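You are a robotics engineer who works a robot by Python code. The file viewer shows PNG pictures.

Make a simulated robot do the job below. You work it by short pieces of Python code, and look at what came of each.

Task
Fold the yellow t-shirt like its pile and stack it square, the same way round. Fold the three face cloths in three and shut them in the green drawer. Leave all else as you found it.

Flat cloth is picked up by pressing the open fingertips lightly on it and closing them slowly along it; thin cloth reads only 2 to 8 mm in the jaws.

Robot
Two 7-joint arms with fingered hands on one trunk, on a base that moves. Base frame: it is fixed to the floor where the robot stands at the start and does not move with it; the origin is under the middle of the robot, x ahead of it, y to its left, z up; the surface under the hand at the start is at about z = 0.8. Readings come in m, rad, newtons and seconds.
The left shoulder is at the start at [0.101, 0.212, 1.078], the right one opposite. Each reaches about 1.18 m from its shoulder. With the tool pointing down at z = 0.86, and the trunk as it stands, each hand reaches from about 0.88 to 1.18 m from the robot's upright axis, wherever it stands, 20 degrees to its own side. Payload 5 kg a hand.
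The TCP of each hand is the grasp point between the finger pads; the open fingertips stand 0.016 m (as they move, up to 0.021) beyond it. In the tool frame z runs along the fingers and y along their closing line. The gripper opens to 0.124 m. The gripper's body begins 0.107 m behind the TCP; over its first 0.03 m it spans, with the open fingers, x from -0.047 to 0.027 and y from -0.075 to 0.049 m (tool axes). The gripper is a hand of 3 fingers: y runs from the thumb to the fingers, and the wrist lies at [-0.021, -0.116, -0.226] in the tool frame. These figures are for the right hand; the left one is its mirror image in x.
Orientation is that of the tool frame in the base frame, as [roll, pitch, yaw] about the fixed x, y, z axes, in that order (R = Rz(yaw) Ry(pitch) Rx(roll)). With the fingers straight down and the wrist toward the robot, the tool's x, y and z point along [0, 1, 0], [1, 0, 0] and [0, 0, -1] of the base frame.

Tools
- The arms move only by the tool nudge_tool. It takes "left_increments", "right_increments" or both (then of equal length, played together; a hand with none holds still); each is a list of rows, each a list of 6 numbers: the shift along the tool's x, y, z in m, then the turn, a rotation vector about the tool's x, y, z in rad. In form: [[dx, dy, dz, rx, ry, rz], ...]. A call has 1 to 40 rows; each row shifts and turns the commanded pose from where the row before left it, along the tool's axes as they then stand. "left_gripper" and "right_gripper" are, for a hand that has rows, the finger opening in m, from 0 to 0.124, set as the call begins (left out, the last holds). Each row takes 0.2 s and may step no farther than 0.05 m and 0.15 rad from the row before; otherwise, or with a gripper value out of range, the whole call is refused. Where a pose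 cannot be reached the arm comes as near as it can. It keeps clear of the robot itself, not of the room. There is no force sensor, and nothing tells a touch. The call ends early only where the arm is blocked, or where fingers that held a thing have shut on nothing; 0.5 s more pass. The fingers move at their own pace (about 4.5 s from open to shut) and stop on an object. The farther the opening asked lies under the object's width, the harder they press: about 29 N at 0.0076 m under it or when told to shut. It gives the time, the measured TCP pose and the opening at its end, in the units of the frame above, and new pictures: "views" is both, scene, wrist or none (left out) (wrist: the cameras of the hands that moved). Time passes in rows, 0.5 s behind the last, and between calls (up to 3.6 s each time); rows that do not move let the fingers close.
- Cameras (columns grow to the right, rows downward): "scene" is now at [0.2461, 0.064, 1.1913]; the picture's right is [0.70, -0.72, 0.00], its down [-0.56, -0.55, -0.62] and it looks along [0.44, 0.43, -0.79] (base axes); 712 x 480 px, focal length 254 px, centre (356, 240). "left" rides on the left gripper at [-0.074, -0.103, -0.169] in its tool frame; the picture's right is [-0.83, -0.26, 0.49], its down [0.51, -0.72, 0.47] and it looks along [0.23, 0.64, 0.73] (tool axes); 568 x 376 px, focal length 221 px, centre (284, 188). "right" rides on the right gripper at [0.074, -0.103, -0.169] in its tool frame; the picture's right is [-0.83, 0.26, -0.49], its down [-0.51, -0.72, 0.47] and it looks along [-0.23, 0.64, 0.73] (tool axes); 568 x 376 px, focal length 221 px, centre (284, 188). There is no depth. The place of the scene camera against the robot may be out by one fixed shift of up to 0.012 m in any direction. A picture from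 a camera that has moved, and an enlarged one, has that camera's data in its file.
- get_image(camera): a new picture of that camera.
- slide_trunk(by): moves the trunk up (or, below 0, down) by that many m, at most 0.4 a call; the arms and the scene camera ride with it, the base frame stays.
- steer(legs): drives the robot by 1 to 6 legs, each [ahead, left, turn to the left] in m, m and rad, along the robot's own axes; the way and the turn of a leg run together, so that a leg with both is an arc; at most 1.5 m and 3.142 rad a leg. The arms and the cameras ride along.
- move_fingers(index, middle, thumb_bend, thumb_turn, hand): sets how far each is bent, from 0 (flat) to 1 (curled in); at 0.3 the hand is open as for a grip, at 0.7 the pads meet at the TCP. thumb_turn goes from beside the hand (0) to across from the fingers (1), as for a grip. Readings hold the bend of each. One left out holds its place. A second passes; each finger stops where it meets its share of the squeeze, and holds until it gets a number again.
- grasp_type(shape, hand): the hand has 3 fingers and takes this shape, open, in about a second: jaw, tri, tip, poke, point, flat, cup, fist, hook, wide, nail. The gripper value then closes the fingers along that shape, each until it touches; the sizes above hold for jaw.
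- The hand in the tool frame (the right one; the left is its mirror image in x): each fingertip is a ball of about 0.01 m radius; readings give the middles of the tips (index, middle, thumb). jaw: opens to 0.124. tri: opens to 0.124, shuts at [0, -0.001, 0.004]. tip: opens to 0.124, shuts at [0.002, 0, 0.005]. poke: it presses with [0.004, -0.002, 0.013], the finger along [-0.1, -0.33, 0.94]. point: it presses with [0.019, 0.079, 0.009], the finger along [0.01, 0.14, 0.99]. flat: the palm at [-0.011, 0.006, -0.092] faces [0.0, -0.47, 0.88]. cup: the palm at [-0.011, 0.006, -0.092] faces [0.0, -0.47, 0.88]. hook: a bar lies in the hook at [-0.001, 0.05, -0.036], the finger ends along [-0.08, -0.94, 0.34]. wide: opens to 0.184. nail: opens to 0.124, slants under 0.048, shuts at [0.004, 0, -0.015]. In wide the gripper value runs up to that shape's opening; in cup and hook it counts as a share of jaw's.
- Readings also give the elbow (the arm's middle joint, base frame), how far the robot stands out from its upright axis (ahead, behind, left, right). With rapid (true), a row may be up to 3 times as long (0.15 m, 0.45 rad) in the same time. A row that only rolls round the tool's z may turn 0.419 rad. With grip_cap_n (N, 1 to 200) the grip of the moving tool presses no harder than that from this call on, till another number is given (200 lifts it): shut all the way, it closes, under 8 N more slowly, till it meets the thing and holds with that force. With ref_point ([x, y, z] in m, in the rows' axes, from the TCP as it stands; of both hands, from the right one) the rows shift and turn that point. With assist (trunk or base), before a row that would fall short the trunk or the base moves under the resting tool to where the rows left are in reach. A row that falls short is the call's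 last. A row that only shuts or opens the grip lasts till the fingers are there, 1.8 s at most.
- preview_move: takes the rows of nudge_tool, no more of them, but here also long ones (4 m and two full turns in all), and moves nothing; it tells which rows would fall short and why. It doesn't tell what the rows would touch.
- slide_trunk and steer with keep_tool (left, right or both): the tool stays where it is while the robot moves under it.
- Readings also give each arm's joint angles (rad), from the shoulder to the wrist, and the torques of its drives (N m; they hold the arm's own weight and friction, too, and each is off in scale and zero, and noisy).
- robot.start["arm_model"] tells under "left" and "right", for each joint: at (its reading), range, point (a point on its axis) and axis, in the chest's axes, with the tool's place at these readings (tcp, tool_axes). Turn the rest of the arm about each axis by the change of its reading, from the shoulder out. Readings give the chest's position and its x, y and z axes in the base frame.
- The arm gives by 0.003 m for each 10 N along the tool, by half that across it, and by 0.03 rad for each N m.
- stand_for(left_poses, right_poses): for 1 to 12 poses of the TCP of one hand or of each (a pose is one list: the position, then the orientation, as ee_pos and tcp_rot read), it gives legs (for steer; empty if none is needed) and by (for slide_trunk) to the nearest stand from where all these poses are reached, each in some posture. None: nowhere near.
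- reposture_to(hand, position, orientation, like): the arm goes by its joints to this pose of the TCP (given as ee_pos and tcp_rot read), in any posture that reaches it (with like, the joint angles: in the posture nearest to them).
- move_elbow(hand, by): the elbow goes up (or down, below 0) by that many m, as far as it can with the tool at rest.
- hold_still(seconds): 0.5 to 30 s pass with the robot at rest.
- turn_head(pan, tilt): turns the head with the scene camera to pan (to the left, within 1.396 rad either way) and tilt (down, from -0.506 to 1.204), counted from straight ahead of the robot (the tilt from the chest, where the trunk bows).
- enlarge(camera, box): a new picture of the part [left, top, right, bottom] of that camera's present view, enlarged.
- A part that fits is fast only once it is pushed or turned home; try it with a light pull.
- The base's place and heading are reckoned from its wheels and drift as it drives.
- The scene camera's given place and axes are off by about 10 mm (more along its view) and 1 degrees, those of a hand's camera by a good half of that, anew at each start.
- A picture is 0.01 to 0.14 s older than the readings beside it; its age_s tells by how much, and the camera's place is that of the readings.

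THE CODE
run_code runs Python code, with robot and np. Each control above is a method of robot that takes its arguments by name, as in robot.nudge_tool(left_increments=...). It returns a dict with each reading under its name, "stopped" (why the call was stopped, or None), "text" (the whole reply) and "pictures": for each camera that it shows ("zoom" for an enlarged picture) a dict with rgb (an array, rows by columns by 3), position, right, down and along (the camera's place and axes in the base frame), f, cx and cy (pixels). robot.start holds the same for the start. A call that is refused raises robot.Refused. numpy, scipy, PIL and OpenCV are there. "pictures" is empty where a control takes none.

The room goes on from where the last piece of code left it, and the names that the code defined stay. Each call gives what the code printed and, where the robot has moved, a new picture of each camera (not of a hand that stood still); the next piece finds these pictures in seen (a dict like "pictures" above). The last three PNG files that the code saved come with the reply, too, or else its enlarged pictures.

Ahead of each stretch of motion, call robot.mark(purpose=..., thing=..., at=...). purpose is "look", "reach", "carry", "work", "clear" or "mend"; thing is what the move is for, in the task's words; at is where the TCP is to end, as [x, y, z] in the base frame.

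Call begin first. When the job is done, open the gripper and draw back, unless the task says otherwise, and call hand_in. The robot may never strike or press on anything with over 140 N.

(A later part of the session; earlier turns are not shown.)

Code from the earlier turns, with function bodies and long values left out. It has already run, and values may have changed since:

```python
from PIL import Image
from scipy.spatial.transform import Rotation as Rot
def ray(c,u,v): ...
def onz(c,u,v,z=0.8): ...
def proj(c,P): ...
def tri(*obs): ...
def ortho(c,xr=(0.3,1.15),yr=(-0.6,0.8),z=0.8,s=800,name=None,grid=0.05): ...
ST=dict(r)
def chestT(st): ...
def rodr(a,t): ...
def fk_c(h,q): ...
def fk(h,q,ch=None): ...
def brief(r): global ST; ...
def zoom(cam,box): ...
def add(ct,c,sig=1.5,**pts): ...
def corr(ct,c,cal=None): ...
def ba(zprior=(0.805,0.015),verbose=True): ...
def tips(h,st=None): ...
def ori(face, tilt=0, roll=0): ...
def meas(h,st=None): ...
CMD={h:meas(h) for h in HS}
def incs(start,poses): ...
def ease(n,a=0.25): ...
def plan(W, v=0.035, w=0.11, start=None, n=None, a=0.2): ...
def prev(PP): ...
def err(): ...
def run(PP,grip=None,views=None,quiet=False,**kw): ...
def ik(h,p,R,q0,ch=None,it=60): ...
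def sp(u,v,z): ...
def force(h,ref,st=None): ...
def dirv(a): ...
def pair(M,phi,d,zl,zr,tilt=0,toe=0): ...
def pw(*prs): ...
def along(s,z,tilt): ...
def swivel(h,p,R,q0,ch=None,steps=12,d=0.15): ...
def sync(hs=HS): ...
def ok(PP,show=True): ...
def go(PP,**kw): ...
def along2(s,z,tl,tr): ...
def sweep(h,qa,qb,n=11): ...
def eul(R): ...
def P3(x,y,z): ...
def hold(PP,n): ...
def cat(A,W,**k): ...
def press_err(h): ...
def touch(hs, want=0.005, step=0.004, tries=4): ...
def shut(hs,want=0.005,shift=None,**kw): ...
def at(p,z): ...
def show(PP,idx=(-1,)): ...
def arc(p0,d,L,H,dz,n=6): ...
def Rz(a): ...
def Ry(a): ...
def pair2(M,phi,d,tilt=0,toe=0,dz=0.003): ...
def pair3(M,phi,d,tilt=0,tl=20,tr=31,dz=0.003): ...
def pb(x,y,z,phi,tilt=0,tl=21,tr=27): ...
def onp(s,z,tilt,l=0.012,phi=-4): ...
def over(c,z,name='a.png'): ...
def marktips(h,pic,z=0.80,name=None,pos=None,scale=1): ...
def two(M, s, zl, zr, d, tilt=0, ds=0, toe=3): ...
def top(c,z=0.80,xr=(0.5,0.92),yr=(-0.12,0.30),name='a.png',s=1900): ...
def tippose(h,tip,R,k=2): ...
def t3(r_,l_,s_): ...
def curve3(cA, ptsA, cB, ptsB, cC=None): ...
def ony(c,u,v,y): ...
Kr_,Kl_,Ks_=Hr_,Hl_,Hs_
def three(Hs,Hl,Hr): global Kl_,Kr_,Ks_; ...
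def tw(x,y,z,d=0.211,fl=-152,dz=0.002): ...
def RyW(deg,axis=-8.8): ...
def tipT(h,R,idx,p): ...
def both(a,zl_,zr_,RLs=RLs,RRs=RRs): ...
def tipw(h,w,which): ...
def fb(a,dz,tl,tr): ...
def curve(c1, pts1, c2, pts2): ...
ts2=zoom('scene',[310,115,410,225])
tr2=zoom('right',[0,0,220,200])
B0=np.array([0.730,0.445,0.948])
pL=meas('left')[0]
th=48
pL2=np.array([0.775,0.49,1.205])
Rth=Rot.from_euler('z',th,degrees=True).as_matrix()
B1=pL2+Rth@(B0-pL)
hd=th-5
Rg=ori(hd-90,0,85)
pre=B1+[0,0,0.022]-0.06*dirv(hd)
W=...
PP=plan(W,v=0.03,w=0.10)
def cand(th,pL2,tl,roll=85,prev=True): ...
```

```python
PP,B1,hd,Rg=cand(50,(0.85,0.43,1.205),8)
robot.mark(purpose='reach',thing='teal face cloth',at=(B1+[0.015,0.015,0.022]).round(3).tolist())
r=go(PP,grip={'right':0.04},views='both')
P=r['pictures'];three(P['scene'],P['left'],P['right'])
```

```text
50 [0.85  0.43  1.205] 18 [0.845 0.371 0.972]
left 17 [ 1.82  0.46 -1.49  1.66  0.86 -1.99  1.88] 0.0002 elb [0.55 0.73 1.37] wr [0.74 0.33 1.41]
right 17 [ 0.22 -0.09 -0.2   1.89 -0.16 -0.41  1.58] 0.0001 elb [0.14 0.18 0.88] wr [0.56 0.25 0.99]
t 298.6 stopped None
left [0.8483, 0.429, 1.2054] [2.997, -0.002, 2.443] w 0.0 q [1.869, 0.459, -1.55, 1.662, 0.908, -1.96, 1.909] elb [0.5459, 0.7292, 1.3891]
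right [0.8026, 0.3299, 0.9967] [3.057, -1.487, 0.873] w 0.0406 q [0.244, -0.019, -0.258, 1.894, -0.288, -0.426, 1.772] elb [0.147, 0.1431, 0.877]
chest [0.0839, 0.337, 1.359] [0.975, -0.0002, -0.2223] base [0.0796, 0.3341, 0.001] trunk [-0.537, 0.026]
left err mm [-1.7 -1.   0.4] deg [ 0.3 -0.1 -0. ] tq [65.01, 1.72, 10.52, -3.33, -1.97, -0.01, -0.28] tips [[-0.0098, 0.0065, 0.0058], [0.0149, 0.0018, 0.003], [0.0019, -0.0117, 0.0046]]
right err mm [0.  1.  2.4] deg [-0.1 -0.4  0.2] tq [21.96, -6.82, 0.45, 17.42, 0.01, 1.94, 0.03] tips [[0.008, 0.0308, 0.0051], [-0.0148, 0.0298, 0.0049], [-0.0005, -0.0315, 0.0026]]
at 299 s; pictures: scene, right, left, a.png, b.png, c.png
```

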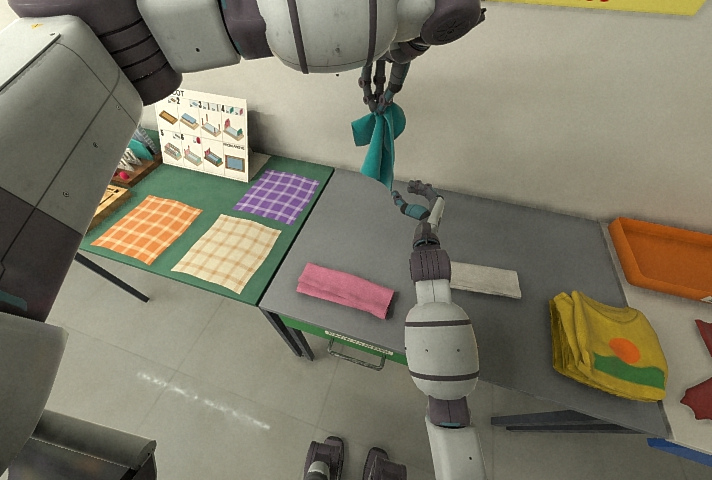

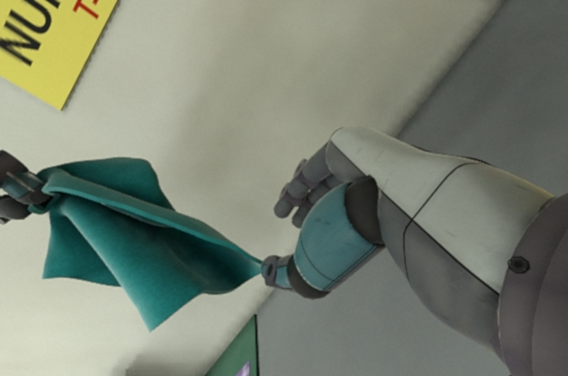

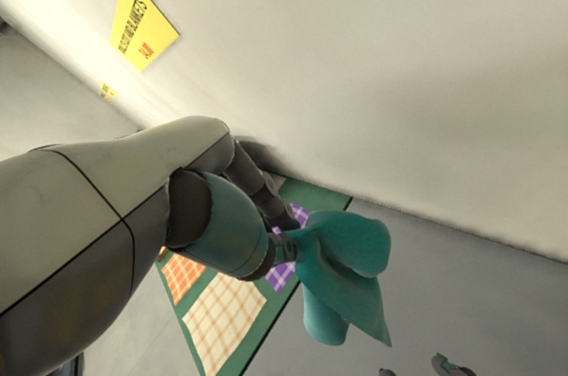

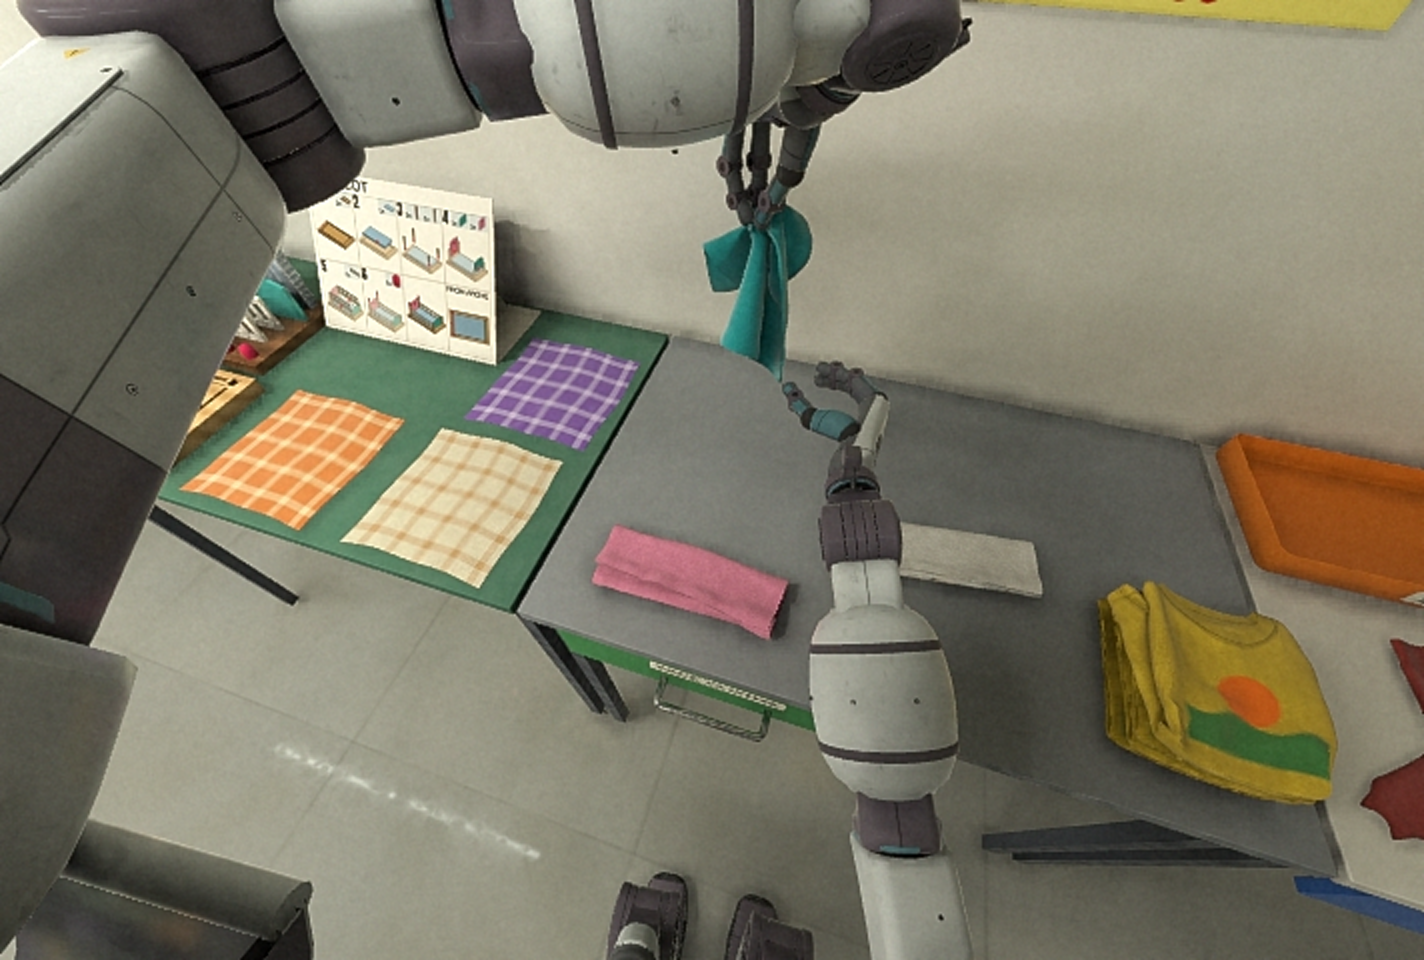

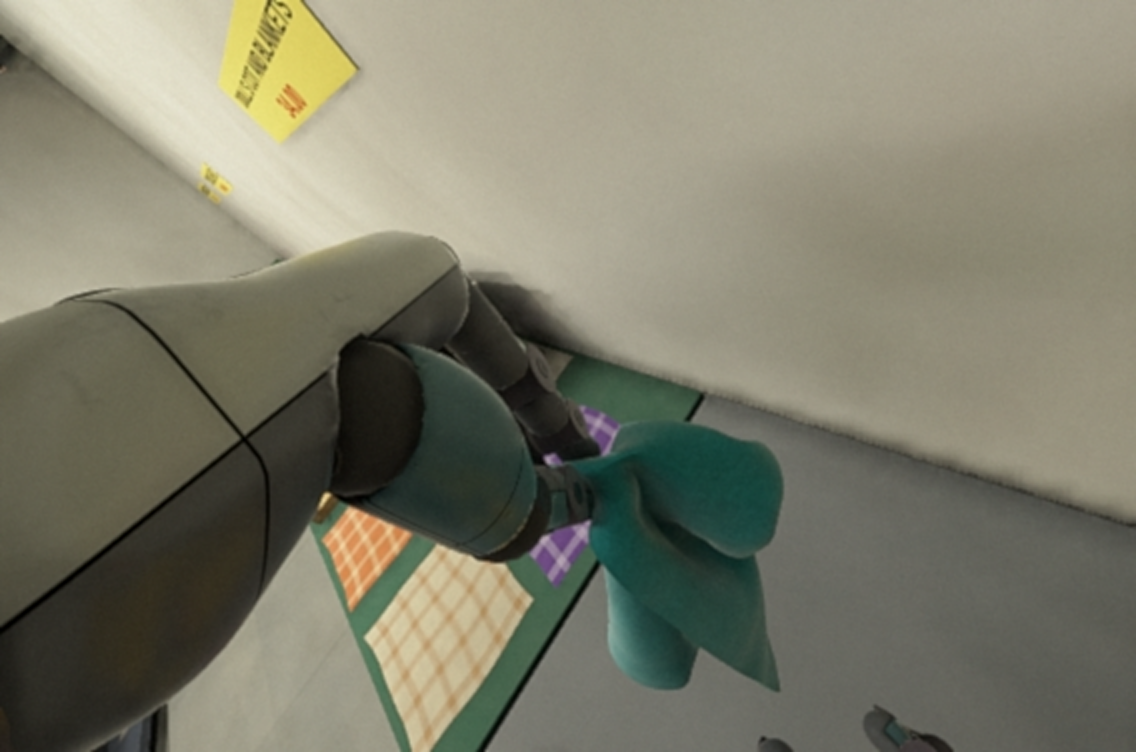

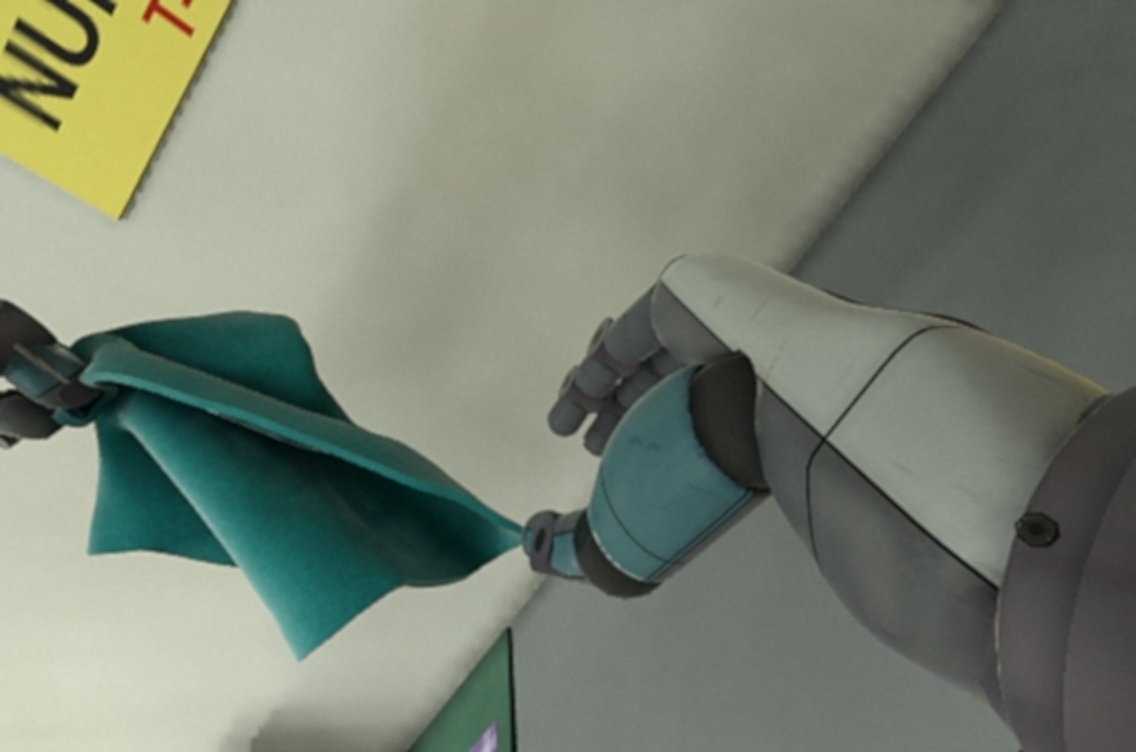

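```python
Hs=robot.get_image(camera='scene')['pictures']['scene'];Hl=robot.get_image(camera='left')['pictures']['left'];Hr=robot.get_image(camera='right')['pictures']['right']
three(Hs,Hl,Hr)
ts2=zoom('scene',[345,140,445,220]);Image.fromarray(ts2['rgb']).save('a.png')
tl2=zoom('left',[300,260,480,376]);Image.fromarray(tl2['rgb']).save('b.png')
tr2=zoom('right',[150,190,320,320]);Image.fromarray(tr2['rgb']).save('c.png')
```

```text
at 300 s; pictures: a.png, b.png, c.png
```

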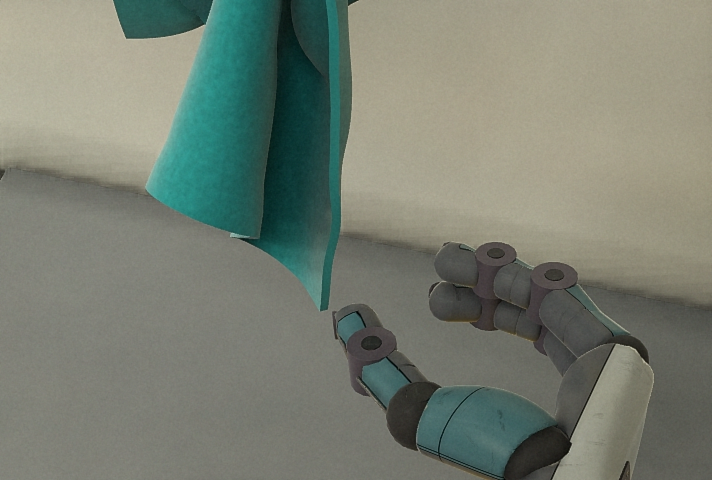

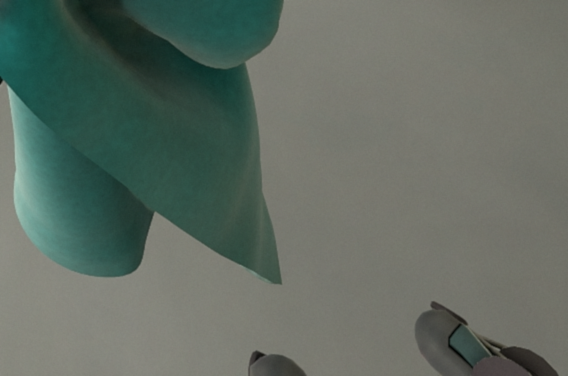

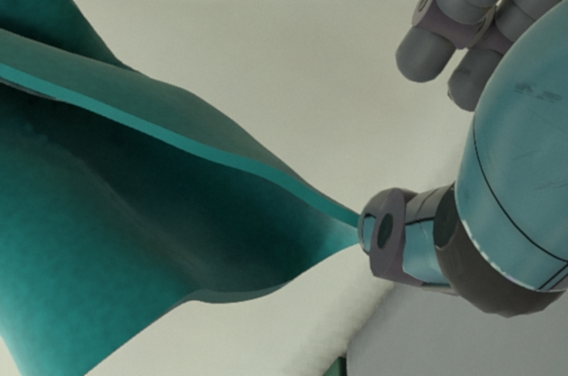

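```python
Ts=corr('scene',ts2);Tl=corr('left',tl2);Tr=corr('right',tr2)
pR,RRm=meas('right')
tl_=lambda X:(RRm.T@(X-pR)).round(4)
Bx,e=tri((Ts,324,310),(Tl,281,284));print('B S+L',Bx.round(4),e,tl_(Bx))
Ix,e=tri((Ts,455,264),(Tl,440,335));print('index S+L',Ix.round(4),e,tl_(Ix),ST['right_fingertips'][0])
print('proj tips scene',proj(Ts,tips('right')).round(0).tolist(),'left',proj(Tl,tips('right')).round(0).tolist(),'right',proj(Tr,tips('right')).round(0).tolist())
print('B S+R',[ (x.round(4),tl_(x)) for x in [tri((Ts,324,310),(Tr,385,228))[0]]])
print('edge1 R+S');[print(x,tl_(x[0])) for x in curve(Tr,[(355,220),(320,200),(280,178),(240,162),(180,140)],Ts,[(324,310),(327,280),(333,240),(335,200),(333,150),(333,80)])]
print('edge1 L+S');[print(x,tl_(x[0])) for x in curve(Tl,[(265,277),(235,260),(200,240),(155,210)],Ts,[(324,310),(327,280),(333,240),(335,200),(333,150),(333,80)])]
print('edge b R+S');[print(x,tl_(x[0])) for x in curve(Tr,[(355,245),(325,260),(290,282),(240,300),(200,298)],Ts,[(320,310),(305,288),(285,268),(260,250),(232,236)])]
```

```text
B S+L [0.8172 0.374  0.9716] [0.0034, 0.0034] [-0.0214 -0.0209  0.0436]
index S+L [0.833  0.3171 0.9985] [0.006, 0.006] [0.0026 0.0306 0.0122] [0.008, 0.0308, 0.0051]
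proj tips scene [[454.0, 258.0], [448.0, 297.0], [356.0, 324.0]] left [[472.0, 375.0], [477.0, 385.0], [295.0, 422.0]] right [[428.0, 48.0], [478.0, 79.0], [402.0, 220.0]]
B S+R [(array([0.8013, 0.3692, 0.987 ]), array([-0.0072, -0.0287,  0.0277]))]
edge1 R+S
(array([0.8034, 0.371 , 0.9986]), 0.0, array([326., 285.])) [ 0.0046 -0.0284  0.0294]
(array([0.8041, 0.371 , 1.0127]), 0.0001, array([330., 262.])) [ 0.0187 -0.0278  0.0288]
(array([0.8051, 0.3712, 1.028 ]), 0.0, array([333., 235.])) [ 0.034  -0.0271  0.0283]
(array([0.8039, 0.3722, 1.0422]), 0.0, array([334., 211.])) [ 0.0481 -0.0286  0.027 ]
(array([0.8025, 0.3743, 1.0617]), 0.0001, array([334., 178.])) [ 0.0676 -0.0309  0.0259]
edge1 L+S
(array([0.8181, 0.372 , 1.0234]), 0.0, array([334., 225.])) [ 0.0301 -0.0185  0.0384]
(array([0.8181, 0.3753, 1.0526]), 0.0, array([334., 173.])) [ 0.0594 -0.0206  0.0383]
(array([0.8181, 0.3791, 1.0814]), 0.0001, array([333., 119.])) [ 0.0884 -0.0231  0.0386]
(array([0.8182, 0.3843, 1.1023]), 0.0034, array([333.,  80.])) [ 0.1096 -0.0265  0.0406]
edge b R+S
(array([0.808 , 0.3811, 0.9908]), 0.0, array([305., 288.])) [-0.0023 -0.0323  0.0405]
(array([0.7825, 0.3766, 1.0082]), 0.0, array([311., 297.])) [ 0.0134 -0.0471  0.0179]
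(array([0.756 , 0.371 , 1.0247]), 0.0001, array([320., 310.])) [ 0.028  -0.0618 -0.006 ]
(array([0.7408, 0.3706, 1.0383]), 0.0001, array([320., 310.])) [ 0.0407 -0.0722 -0.0181]
(array([0.7468, 0.3784, 1.0442]), 0.0, array([305., 288.])) [ 0.0474 -0.0734 -0.0089]
at 300 s; pictures: none, as the robot has not moved
```

```python
for px in[(259,238),(146,190),(231,235)]:
    X,e=tri((Ts,*px),(Kr_,150,330));print(px,X.round(4),e,tl_(X))
print([ (x,tl_(x[0])) for x in curve(Tr,[(200,298),(240,300),(150,325)],Ts,[(320,310),(305,288),(285,268),(260,250),(232,236),(259,238),(200,222),(146,190)])])
X,e=tri((Ts,259,238),(Tl,135,270));print(X,e,tl_(X))
```

```text
(259, 238) [0.739  0.4033 1.0671] [0.0066, 0.0066] [ 0.0715 -0.0964  0.0013]
(146, 190) [0.7863 0.4577 1.0535] [0.0006, 0.0006] [ 0.0639 -0.1012  0.074 ]
(231, 235) [0.7472 0.4147 1.0633] [0.0037, 0.0037] [ 0.0688 -0.0986  0.0155]
[((array([0.7468, 0.3784, 1.0442]), 0.0, array([305., 288.])), array([ 0.0474, -0.0734, -0.0089])), ((array([0.7408, 0.3706, 1.0383]), 0.0001, array([320., 310.])), array([ 0.0407, -0.0722, -0.0181])), ((array([0.7263, 0.373 , 1.0556]), 0.0, array([314., 301.])), array([ 0.0574, -0.0841, -0.0281]))]
[0.79294423 0.40783835 1.03172358] [0.0034, 0.0034] [ 0.0394 -0.0615  0.0454]
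at 300 s; pictures: none, as the robot has not moved
```

```python
p0,R0_=CMD['right']
T=lambda v:p0+R0_@np.array(v)
PP=plan({'right':[(T([0.008,-0.022,0.008]),R0_),(T([0.012,-0.029,0.045]),R0_)]},v=0.016)
r=go(PP,grip={'right':0.033},views='both')
ts2=zoom('scene',[345,140,445,220]);Image.fromarray(ts2['rgb']).save('a.png')
tl2=zoom('left',[300,260,480,376]);Image.fromarray(tl2['rgb']).save('b.png')
tr2=zoom('right',[190,170,360,300]);Image.fromarray(tr2['rgb']).save('c.png')
```

```text
t 301.5 stopped None
left [0.8483, 0.4294, 1.2053] [2.997, -0.002, 2.443] w 0.0 q [1.869, 0.461, -1.55, 1.662, 0.908, -1.96, 1.909] elb [0.5459, 0.7289, 1.388]
right [0.8142, 0.3835, 1.0044] [3.055, -1.487, 0.874] w 0.0323 q [0.311, -0.012, -0.379, 1.843, -0.529, -0.483, 2.026] elb [0.1771, 0.145, 0.881]
chest [0.0839, 0.3373, 1.3588] [0.9748, -0.0002, -0.2229] base [0.0796, 0.3342, 0.001] trunk [-0.537, 0.026]
left err mm [-1.7 -0.6  0.3] deg [ 0.3 -0.1 -0. ] tq [65.99, 1.68, 10.69, -3.02, -1.84, -0.06, -0.31] tips [[-0.0098, 0.0065, 0.0058], [0.0149, 0.0018, 0.003], [0.0019, -0.0117, 0.0046]]
right err mm [-0.3  1.7  2.1] deg [-0.1 -0.4  0.1] tq [21.2, -7.05, -0.48, 16.54, -0.38, 1.81, -0.26] tips [[0.0075, 0.0255, 0.0054], [-0.0159, 0.026, 0.0051], [-0.001, -0.0268, 0.0025]]
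at 302 s; pictures: scene, right, a.png, b.png, c.png
```

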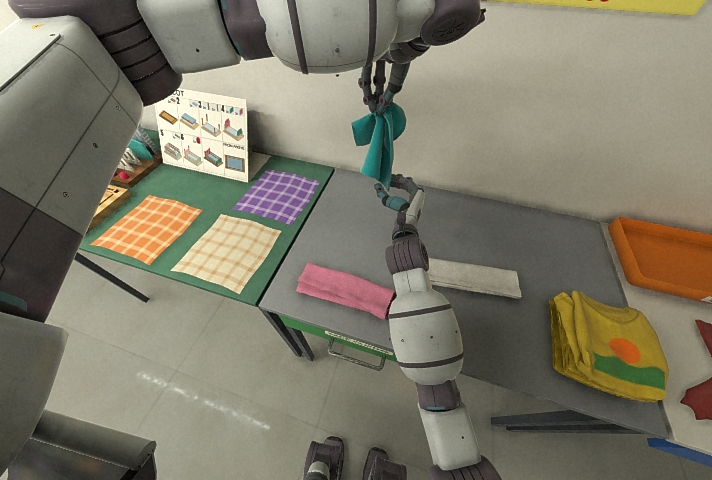

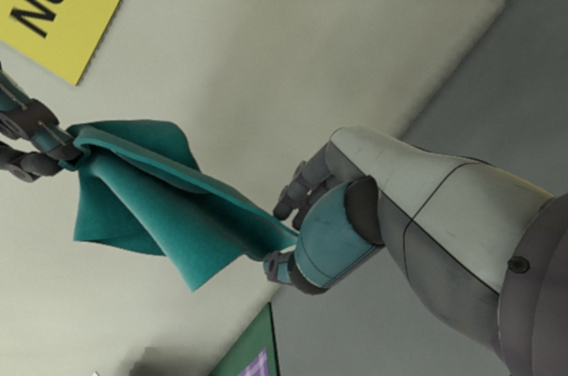

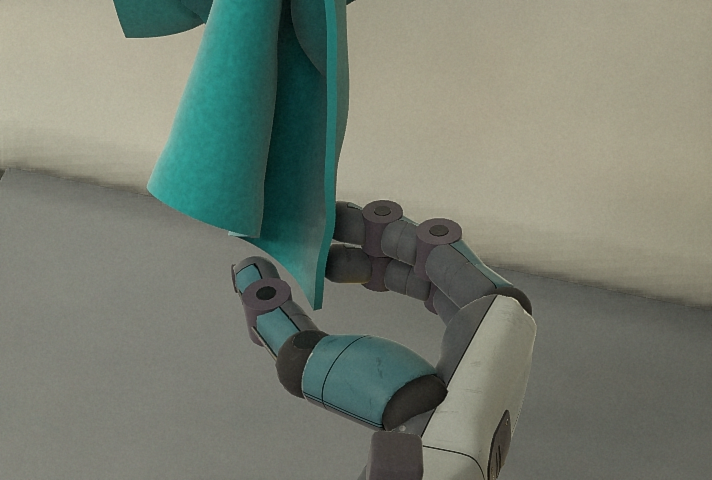

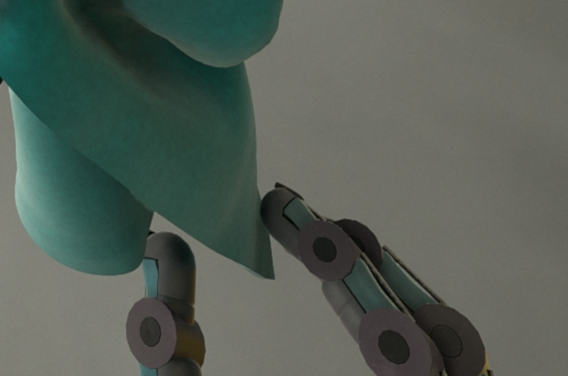

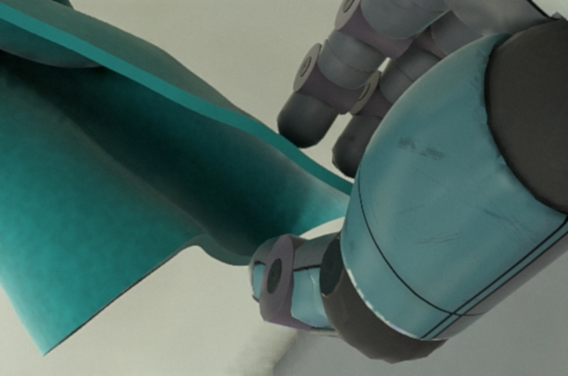

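```python
Ts=corr('scene',ts2);Tl=corr('left',tl2);Tr=corr('right',tr2)
pR,RRm=meas('right')
Bx,e=tri((Ts,317,310),(Tl,274,279));Ix,e2=tri((Ts,345,222),(Tl,284,215));Tx,e3=tri((Ts,254,276),(Tl,170,256))
print(tl_(Bx),tl_(Ix),tl_(Tx),e,e2,e3,ST['right_fingertips'])
print('edge1 R+S');[print(x,tl_(x[0])) for x in curve(Tr,[(350,187),(320,170),(280,143),(240,122)],Ts,[(317,310),(321,280),(328,240),(331,200),(330,150),(330,80)])]
print('edge b');[print(x,tl_(x[0])) for x in curve(Tr,[(345,214),(320,224),(300,236)],Ts,[(315,310),(300,285),(282,266),(258,248),(230,234)])]
```

```text
[-0.0339  0.0064  0.0007] [0.0058 0.0268 0.0096] [-0.0033 -0.0262  0.0101] [0.0032, 0.0032] [0.0046, 0.0046] [0.003, 0.003] [[0.0075, 0.0255, 0.0054], [-0.0159, 0.026, 0.0051], [-0.001, -0.0268, 0.0025]]
edge1 R+S
(array([0.7971, 0.3736, 1.0025]), 0.0, array([320., 287.])) [-0.0034 -0.0051 -0.0189]
(array([0.7944, 0.3734, 1.0152]), 0.0, array([323., 270.])) [ 0.0091 -0.0068 -0.022 ]
(array([0.7943, 0.373 , 1.0304]), 0.0, array([327., 245.])) [ 0.0242 -0.0065 -0.0236]
(array([0.7918, 0.3733, 1.0446]), 0.0, array([329., 224.])) [ 0.0382 -0.0084 -0.0263]
edge b
(array([0.7757, 0.3758, 1.01  ]), 0.0, array([311., 304.])) [ 0.003  -0.0218 -0.033 ]
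(array([0.8311, 0.3989, 0.9856]), 0.0, array([275., 261.])) [-0.0168  0.001   0.0243]
(array([0.8419, 0.4103, 0.9838]), 0.0, array([255., 247.])) [-0.0173  0.0006  0.0401]
at 302 s; pictures: none, as the robot has not moved
```

```python
p0,R0_=CMD['right']
PP=hold(plan({'right':[(T([-0.002,0.001,0.006]),R0_)]},n=2),6)
r=run(PP,grip={'right':0},views='both')
ts2=zoom('scene',[345,140,445,220]);Image.fromarray(ts2['rgb']).save('a.png')
tl2=zoom('left',[300,260,480,376]);Image.fromarray(tl2['rgb']).save('b.png')
tr2=zoom('right',[190,170,360,300]);Image.fromarray(tr2['rgb']).save('c.png')
```

```text
t 304.3 stopped None
left [0.8482, 0.4295, 1.2053] [2.997, -0.002, 2.443] w 0.0 q [1.869, 0.461, -1.55, 1.662, 0.908, -1.96, 1.909] elb [0.5459, 0.7289, 1.388]
right [0.8185, 0.3867, 1.0014] [3.061, -1.487, 0.869] w 0.0 q [0.316, -0.023, -0.375, 1.826, -0.534, -0.473, 2.026] elb [0.1799, 0.1499, 0.8822]
chest [0.0838, 0.3373, 1.3588] [0.9749, -0.0001, -0.2226] base [0.0796, 0.3342, 0.001] trunk [-0.537, 0.026]
left err mm [-1.8 -0.5  0.3] deg [ 0.3 -0.1 -0. ] tq [65.75, 1.34, 10.84, -3.04, -1.91, -0.18, -0.29] tips [[-0.0098, 0.0065, 0.0058], [0.0149, 0.0018, 0.003], [0.0019, -0.0117, 0.0046]]
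right err mm [-0.8  1.5  1.6] deg [-0.1 -0.4  0.2] tq [23.27, -8.4, 0.88, 17.09, -0.32, 1.58, 0.0] tips [[0.0089, 0.0061, 0.0059], [-0.0156, 0.0059, 0.004], [-0.0004, -0.0108, 0.0034]]
at 305 s; pictures: scene, right, a.png, b.png, c.png
```

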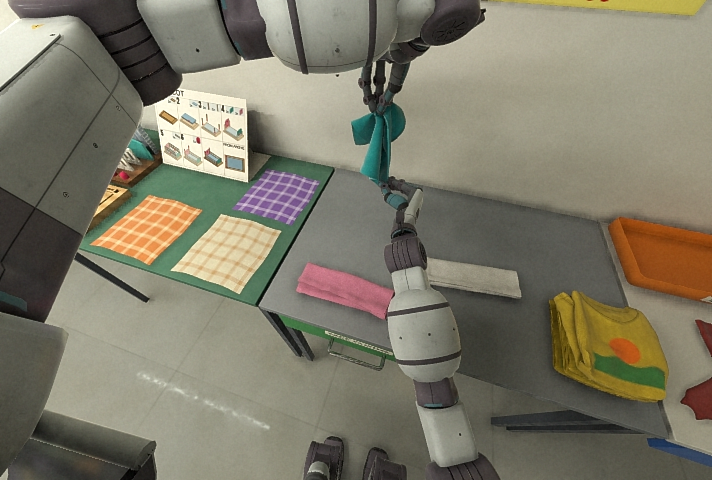

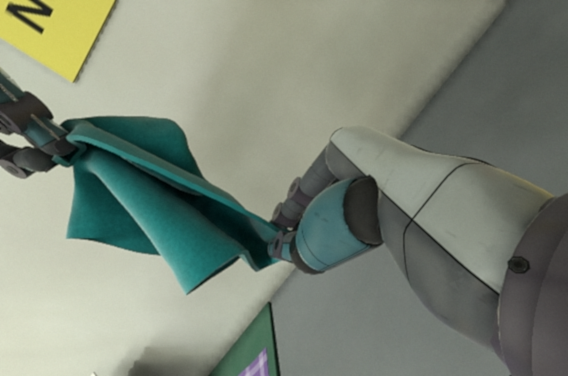

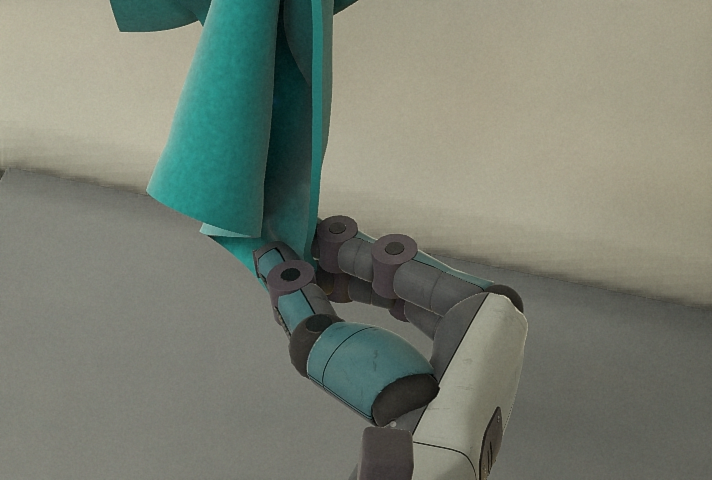

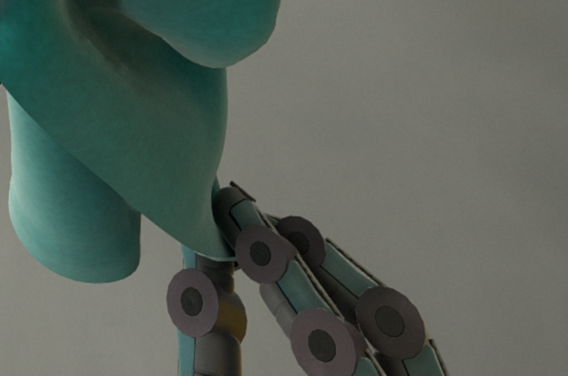

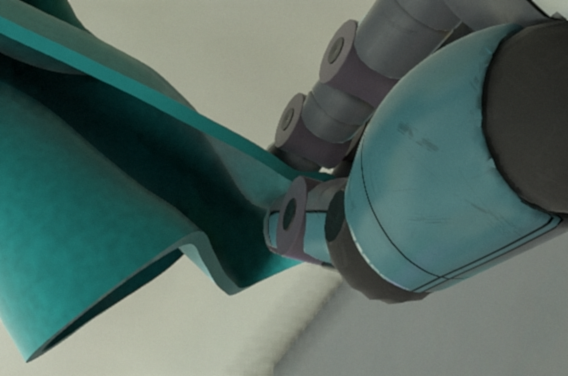

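```python
W={'left':[((0.835,0.52,1.17),ori(42,6,-12)),((0.81,0.575,1.11),ori(36,4,-30))],
   'right':[((0.815,0.375,1.07),ori(-36,4,58)),((0.81,0.385,1.16),ori(-28,10,28))]}
A=plan(W,v=0.03,w=0.11)
print(len(A['left']),max(np.linalg.norm(a[0]-b[0]) for a,b in zip(A['left'],A['right'])));show(A)
p1,R1=A['left'][-1];p2,R2=A['right'][-1]
B=plan({'left':[(p1+[0,0,-0.002],R1)],'right':[(p2+[0,0.004,0.002],R2)]},start={h:A[h][-1] for h in A},n=3)
B=cat(B,{'left':[((0.77,0.60,1.07),ori(38,2,-52)),((0.73,0.56,1.01),ori(42,0,-76))],'right':[((0.815,0.39,1.20),ori(-24,12,14)),((0.82,0.39,1.225),ori(-22,12,6))]},v=0.03,w=0.11)
print(len(B['left']));show({h:A[h]+B[h] for h in A});ok({h:A[h]+B[h] for h in A})
```

```text
12 0.20947380384637282
left 11 [ 1.61  1.07 -1.49  2.07  0.64 -1.2   2.  ] 0.0001 elb [0.36 0.95 1.31] wr [0.63 0.6  1.29]
right 11 [ 0.97  0.13 -0.66  1.97 -0.05 -1.79  1.33] 0.0001 elb [0.45 0.08 1.02] wr [0.62 0.36 1.33]
13
left 24 [ 0.5   1.1  -0.83  2.13 -0.53 -0.69  2.98] 0.0002 elb [0.19 0.96 1.13] wr [0.49 0.65 1.04]
right 24 [ 1.29  0.14 -0.82  1.81  0.12 -1.99  1.15] 0.0139 elb [0.53 0.08 1.15] wr [0.66 0.41 1.42]
['every row is in reach']
at 305 s; pictures: scene
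```

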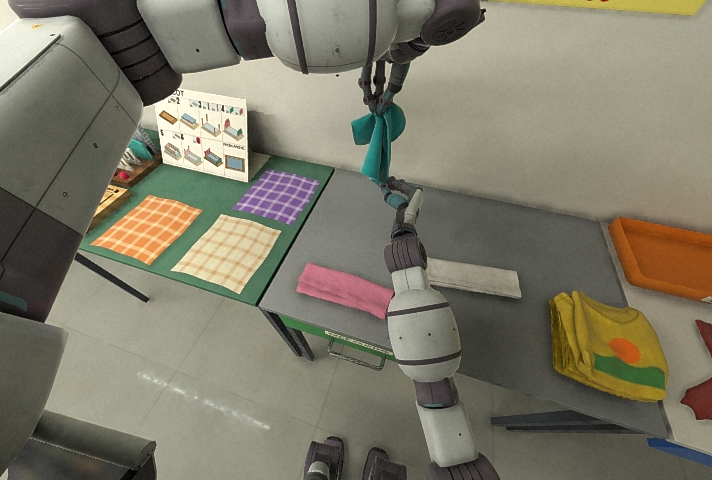

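```python
W={'left':[((0.835,0.52,1.17),ori(38,6,-12)),((0.81,0.57,1.11),ori(28,4,-28))],
   'right':[((0.815,0.372,1.07),ori(-33,4,60)),((0.815,0.375,1.16),ori(-20,10,34))]}
A=plan(W,v=0.03,w=0.11)
p1,R1=A['left'][-1];p2,R2=A['right'][-1]
B=plan({'left':[(p1+[0,0,-0.002],R1)],'right':[(p2+[0,0.002,0.003],R2)]},start={h:A[h][-1] for h in A},n=4)
B=cat(B,{'left':[((0.79,0.60,1.08),ori(24,2,-45)),((0.76,0.585,1.03),ori(20,0,-62))],'right':[((0.82,0.375,1.20),ori(-15,13,24)),((0.825,0.375,1.225),ori(-12,15,18))]},v=0.03,w=0.11)
AB={h:A[h]+B[h] for h in A};show(AB);assert ok(AB)
robot.mark(purpose='work',thing='teal face cloth',at=[0.825,0.375,1.225])
run(A,quiet=True)
r=run(hold(B,4),grip={'left':0.035},views='both')
P=r['pictures'];three(P['scene'],P['left'],P['right'])
```

```text
left 22 [ 1.08  1.27 -1.27  1.98  0.2  -0.23  2.35] 0.0 elb [0.24 1.   1.25] wr [0.58 0.74 1.12]
right 22 [ 1.18  0.25 -0.73  1.94  0.22 -1.76  1.16] 0.0 elb [0.5  0.03 1.11] wr [0.64 0.33 1.4 ]
['every row is in reach']
t 311.6 stopped None
left [0.759, 0.5844, 1.0304] [3.134, 1.082, 1.913] w 0.0348 q [1.063, 1.271, -1.257, 1.981, 0.185, -0.229, 2.361] elb [0.24, 0.9959, 1.2469]
right [0.824, 0.3778, 1.2265] [2.877, -0.314, 1.366] w 0.0 q [1.215, 0.279, -0.768, 1.943, 0.251, -1.752, 1.204] elb [0.5069, 0.0169, 1.1211]
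chest [0.0834, 0.337, 1.3591] [0.9751, -0.0001, -0.2216] base [0.0796, 0.3342, 0.001] trunk [-0.537, 0.026]
left err mm [-1.  -0.6  0.4] deg [ 0.1 -0.2 -0. ] tq [37.34, 28.33, 10.12, 5.63, -0.36, 1.12, -0.43] tips [[-0.008, 0.0265, 0.0045], [0.0155, 0.0268, 0.0053], [-0.0001, -0.0284, 0.0036]]
right err mm [-1.   2.8  1.5] deg [-0.  -0.1  0.2] tq [41.49, -1.72, 12.63, 7.8, -1.25, 1.28, 0.06] tips [[0.009, 0.0063, 0.0054], [-0.0164, 0.0054, 0.0034], [0.0004, -0.009, 0.0036]]
at 312 s; pictures: scene, right, left, a.png, b.png, c.png
```

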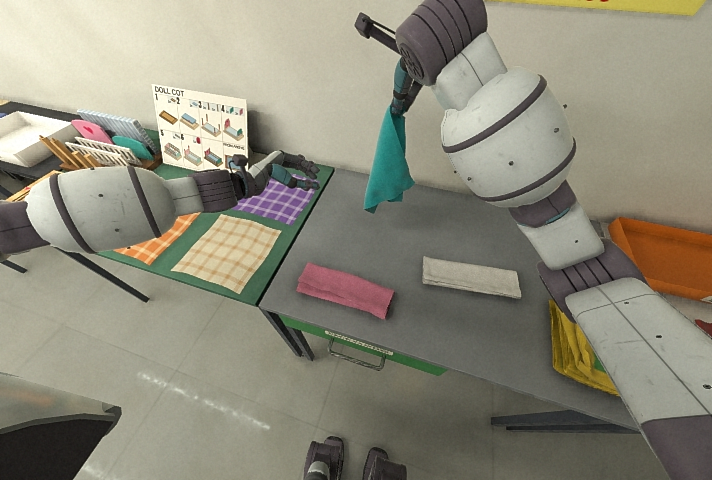

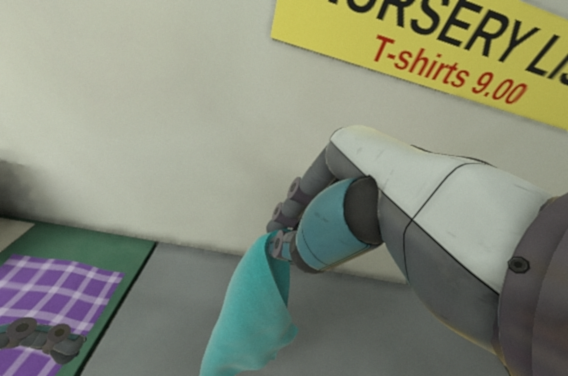

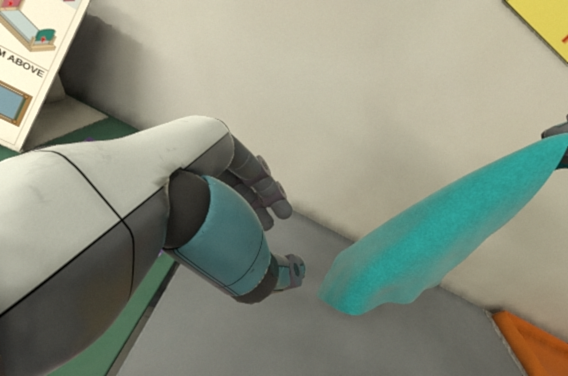

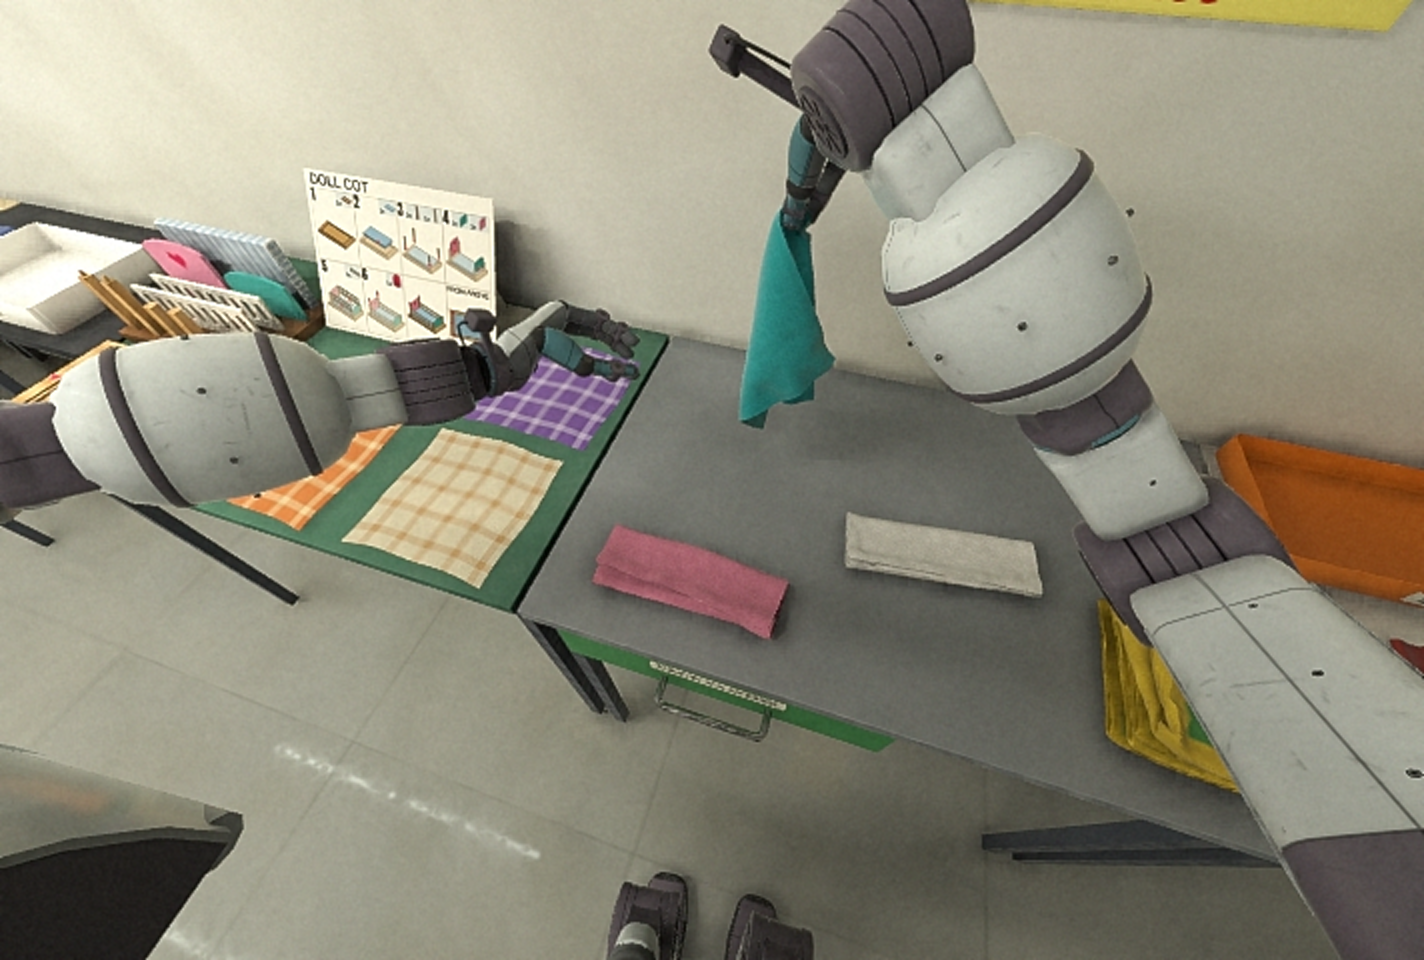

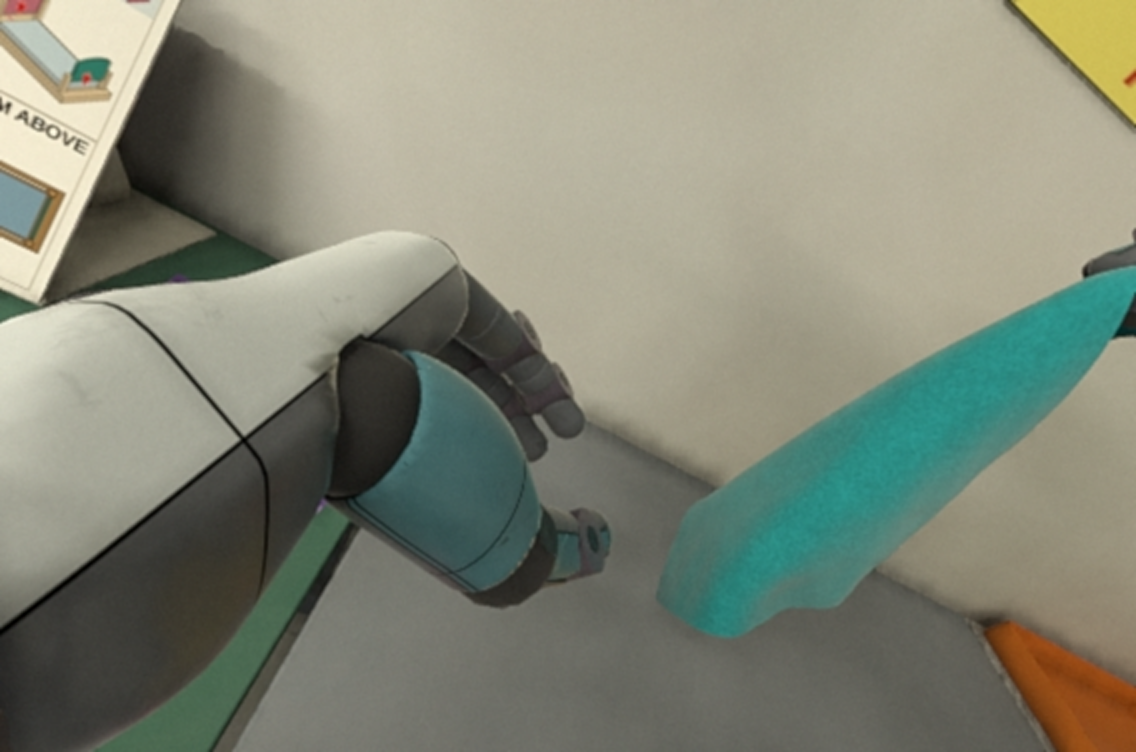

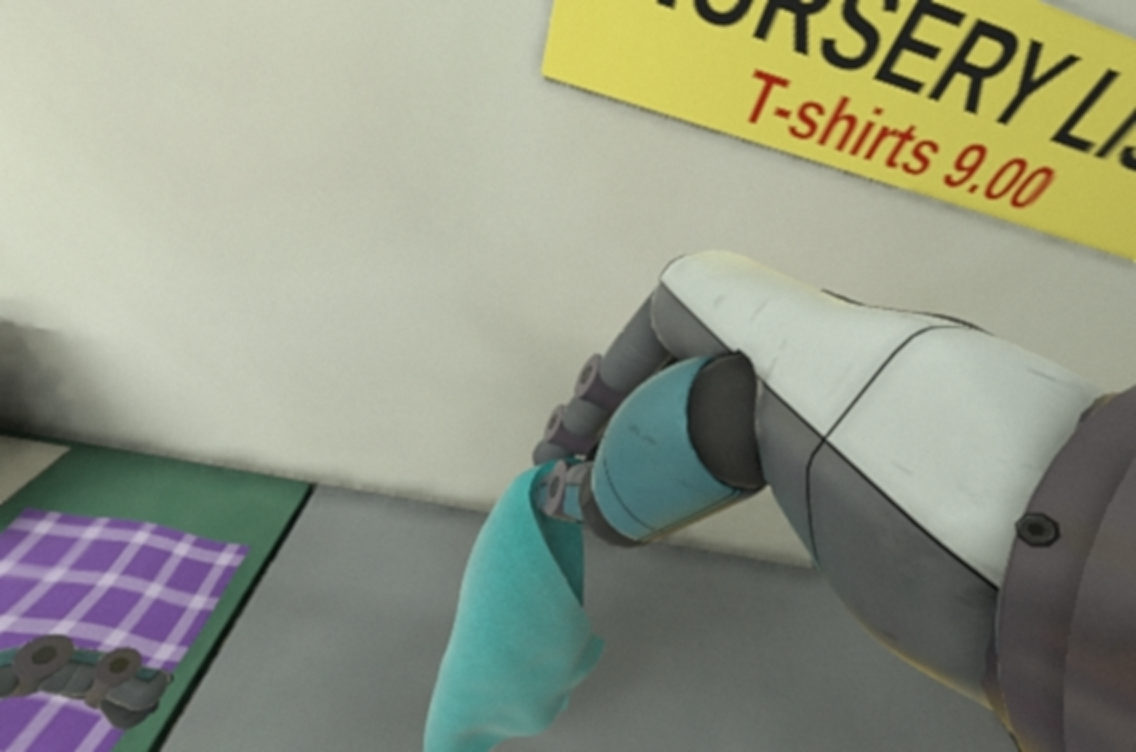

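```python
Hs=robot.get_image(camera='scene')['pictures']['scene'];Hl=robot.get_image(camera='left')['pictures']['left'];Hr=robot.get_image(camera='right')['pictures']['right']
three(Hs,Hl,Hr)
ts2=zoom('scene',[330,95,460,225]);Image.fromarray(ts2['rgb']).save('a.png')
tl2=zoom('left',[300,190,520,340]);Image.fromarray(tl2['rgb']).save('b.png')
tr2=zoom('right',[170,220,360,376]);Image.fromarray(tr2['rgb']).save('c.png')
```

```text
at 318 s; pictures: a.png, b.png, c.png
```

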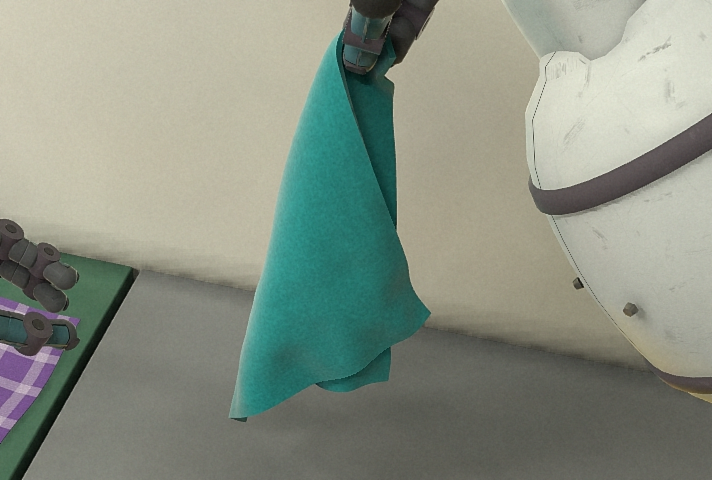

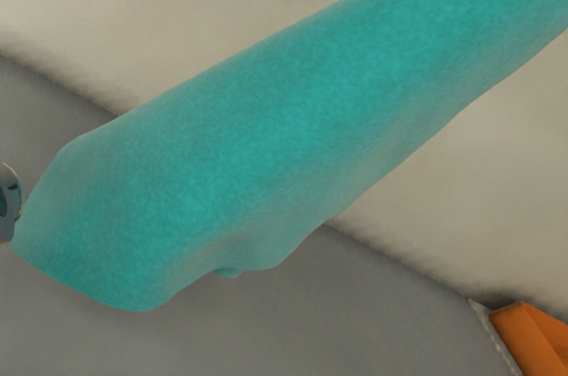

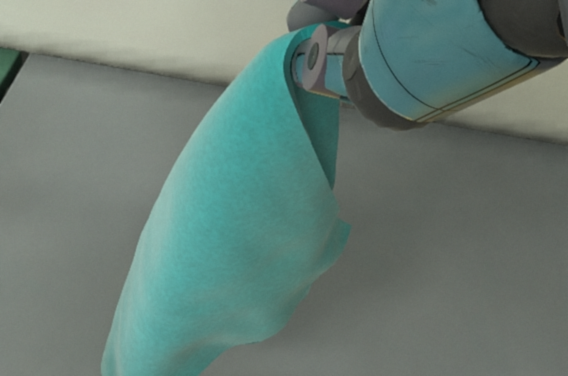

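```python
Ts=corr('scene',ts2);Tl=corr('left',tl2);Tr=corr('right',tr2)
print('A',tri((Ts,431,314),(Tr,350,226)),tri((Ts,431,314),(Tl,232,275)))
print('C',tri((Ts,230,418),(Tl,12,250)))
print('bottom R+S');[print(x) for x in curve(Tr,[(338,258),(310,287),(288,322),(262,342),(225,350)],Ts,[(431,314),(415,333),(390,347),(352,374),(310,385),(260,412),(230,418)])]
print('bottom L+S');[print(x) for x in curve(Tl,[(300,242),(272,267),(215,270),(150,310),(80,290)],Ts,[(431,314),(415,333),(390,347),(352,374),(310,385),(260,412),(230,418)])]
print('edge1 R+S');[print(x) for x in curve(Tr,[(335,205),(325,175),(300,120),(286,70)],Ts,[(431,314),(412,285),(400,240),(375,180),(350,110),(340,50)])]
print(Tr['position'],Tl['position'])
```

```text
A (array([0.84049345, 0.30323002, 1.00706739]), [0.001, 0.001]) (array([0.84387382, 0.308609  , 0.95650855]), [0.0388, 0.0388])
C (array([0.8205168 , 0.45901437, 0.8749746 ]), [0.002, 0.002])
bottom R+S
(array([0.8218, 0.3131, 1.0018]), 0.0, array([414., 333.]))
(array([0.8066, 0.3317, 0.996 ]), 0.0002, array([388., 348.]))
(array([0.7885, 0.3463, 0.9935]), 0.0, array([366., 364.]))
(array([0.7805, 0.3609, 0.9854]), 0.0001, array([345., 376.]))
(array([0.7794, 0.3818, 0.9746]), 0.0, array([317., 383.]))
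bottom L+S
(array([0.8111, 0.3328, 0.99  ]), 0.0002, array([386., 350.]))
(array([0.7954, 0.3524, 0.9789]), 0.0002, array([357., 370.]))
(array([0.7915, 0.3823, 0.9632]), 0.0, array([317., 383.]))
(array([0.7661, 0.4232, 0.9474]), 0.0002, array([261., 411.]))
(array([0.7788, 0.4479, 0.9227]), 0.0001, array([234., 417.]))
edge1 R+S
(array([0.8441, 0.3211, 1.0295]), 0.0, array([412., 286.]))
(array([0.8751, 0.3198, 1.0067]), 0.0, array([412., 285.]))
(array([0.8563, 0.3634, 1.1095]), 0.0, array([374., 177.]))
(array([0.9284, 0.3595, 1.056 ]), 0.0, array([378., 188.]))
[0.68986835 0.43331821 1.38654955] [0.63502356 0.65587287 1.16711649]
at 318 s; pictures: none, as the robot has not moved
```

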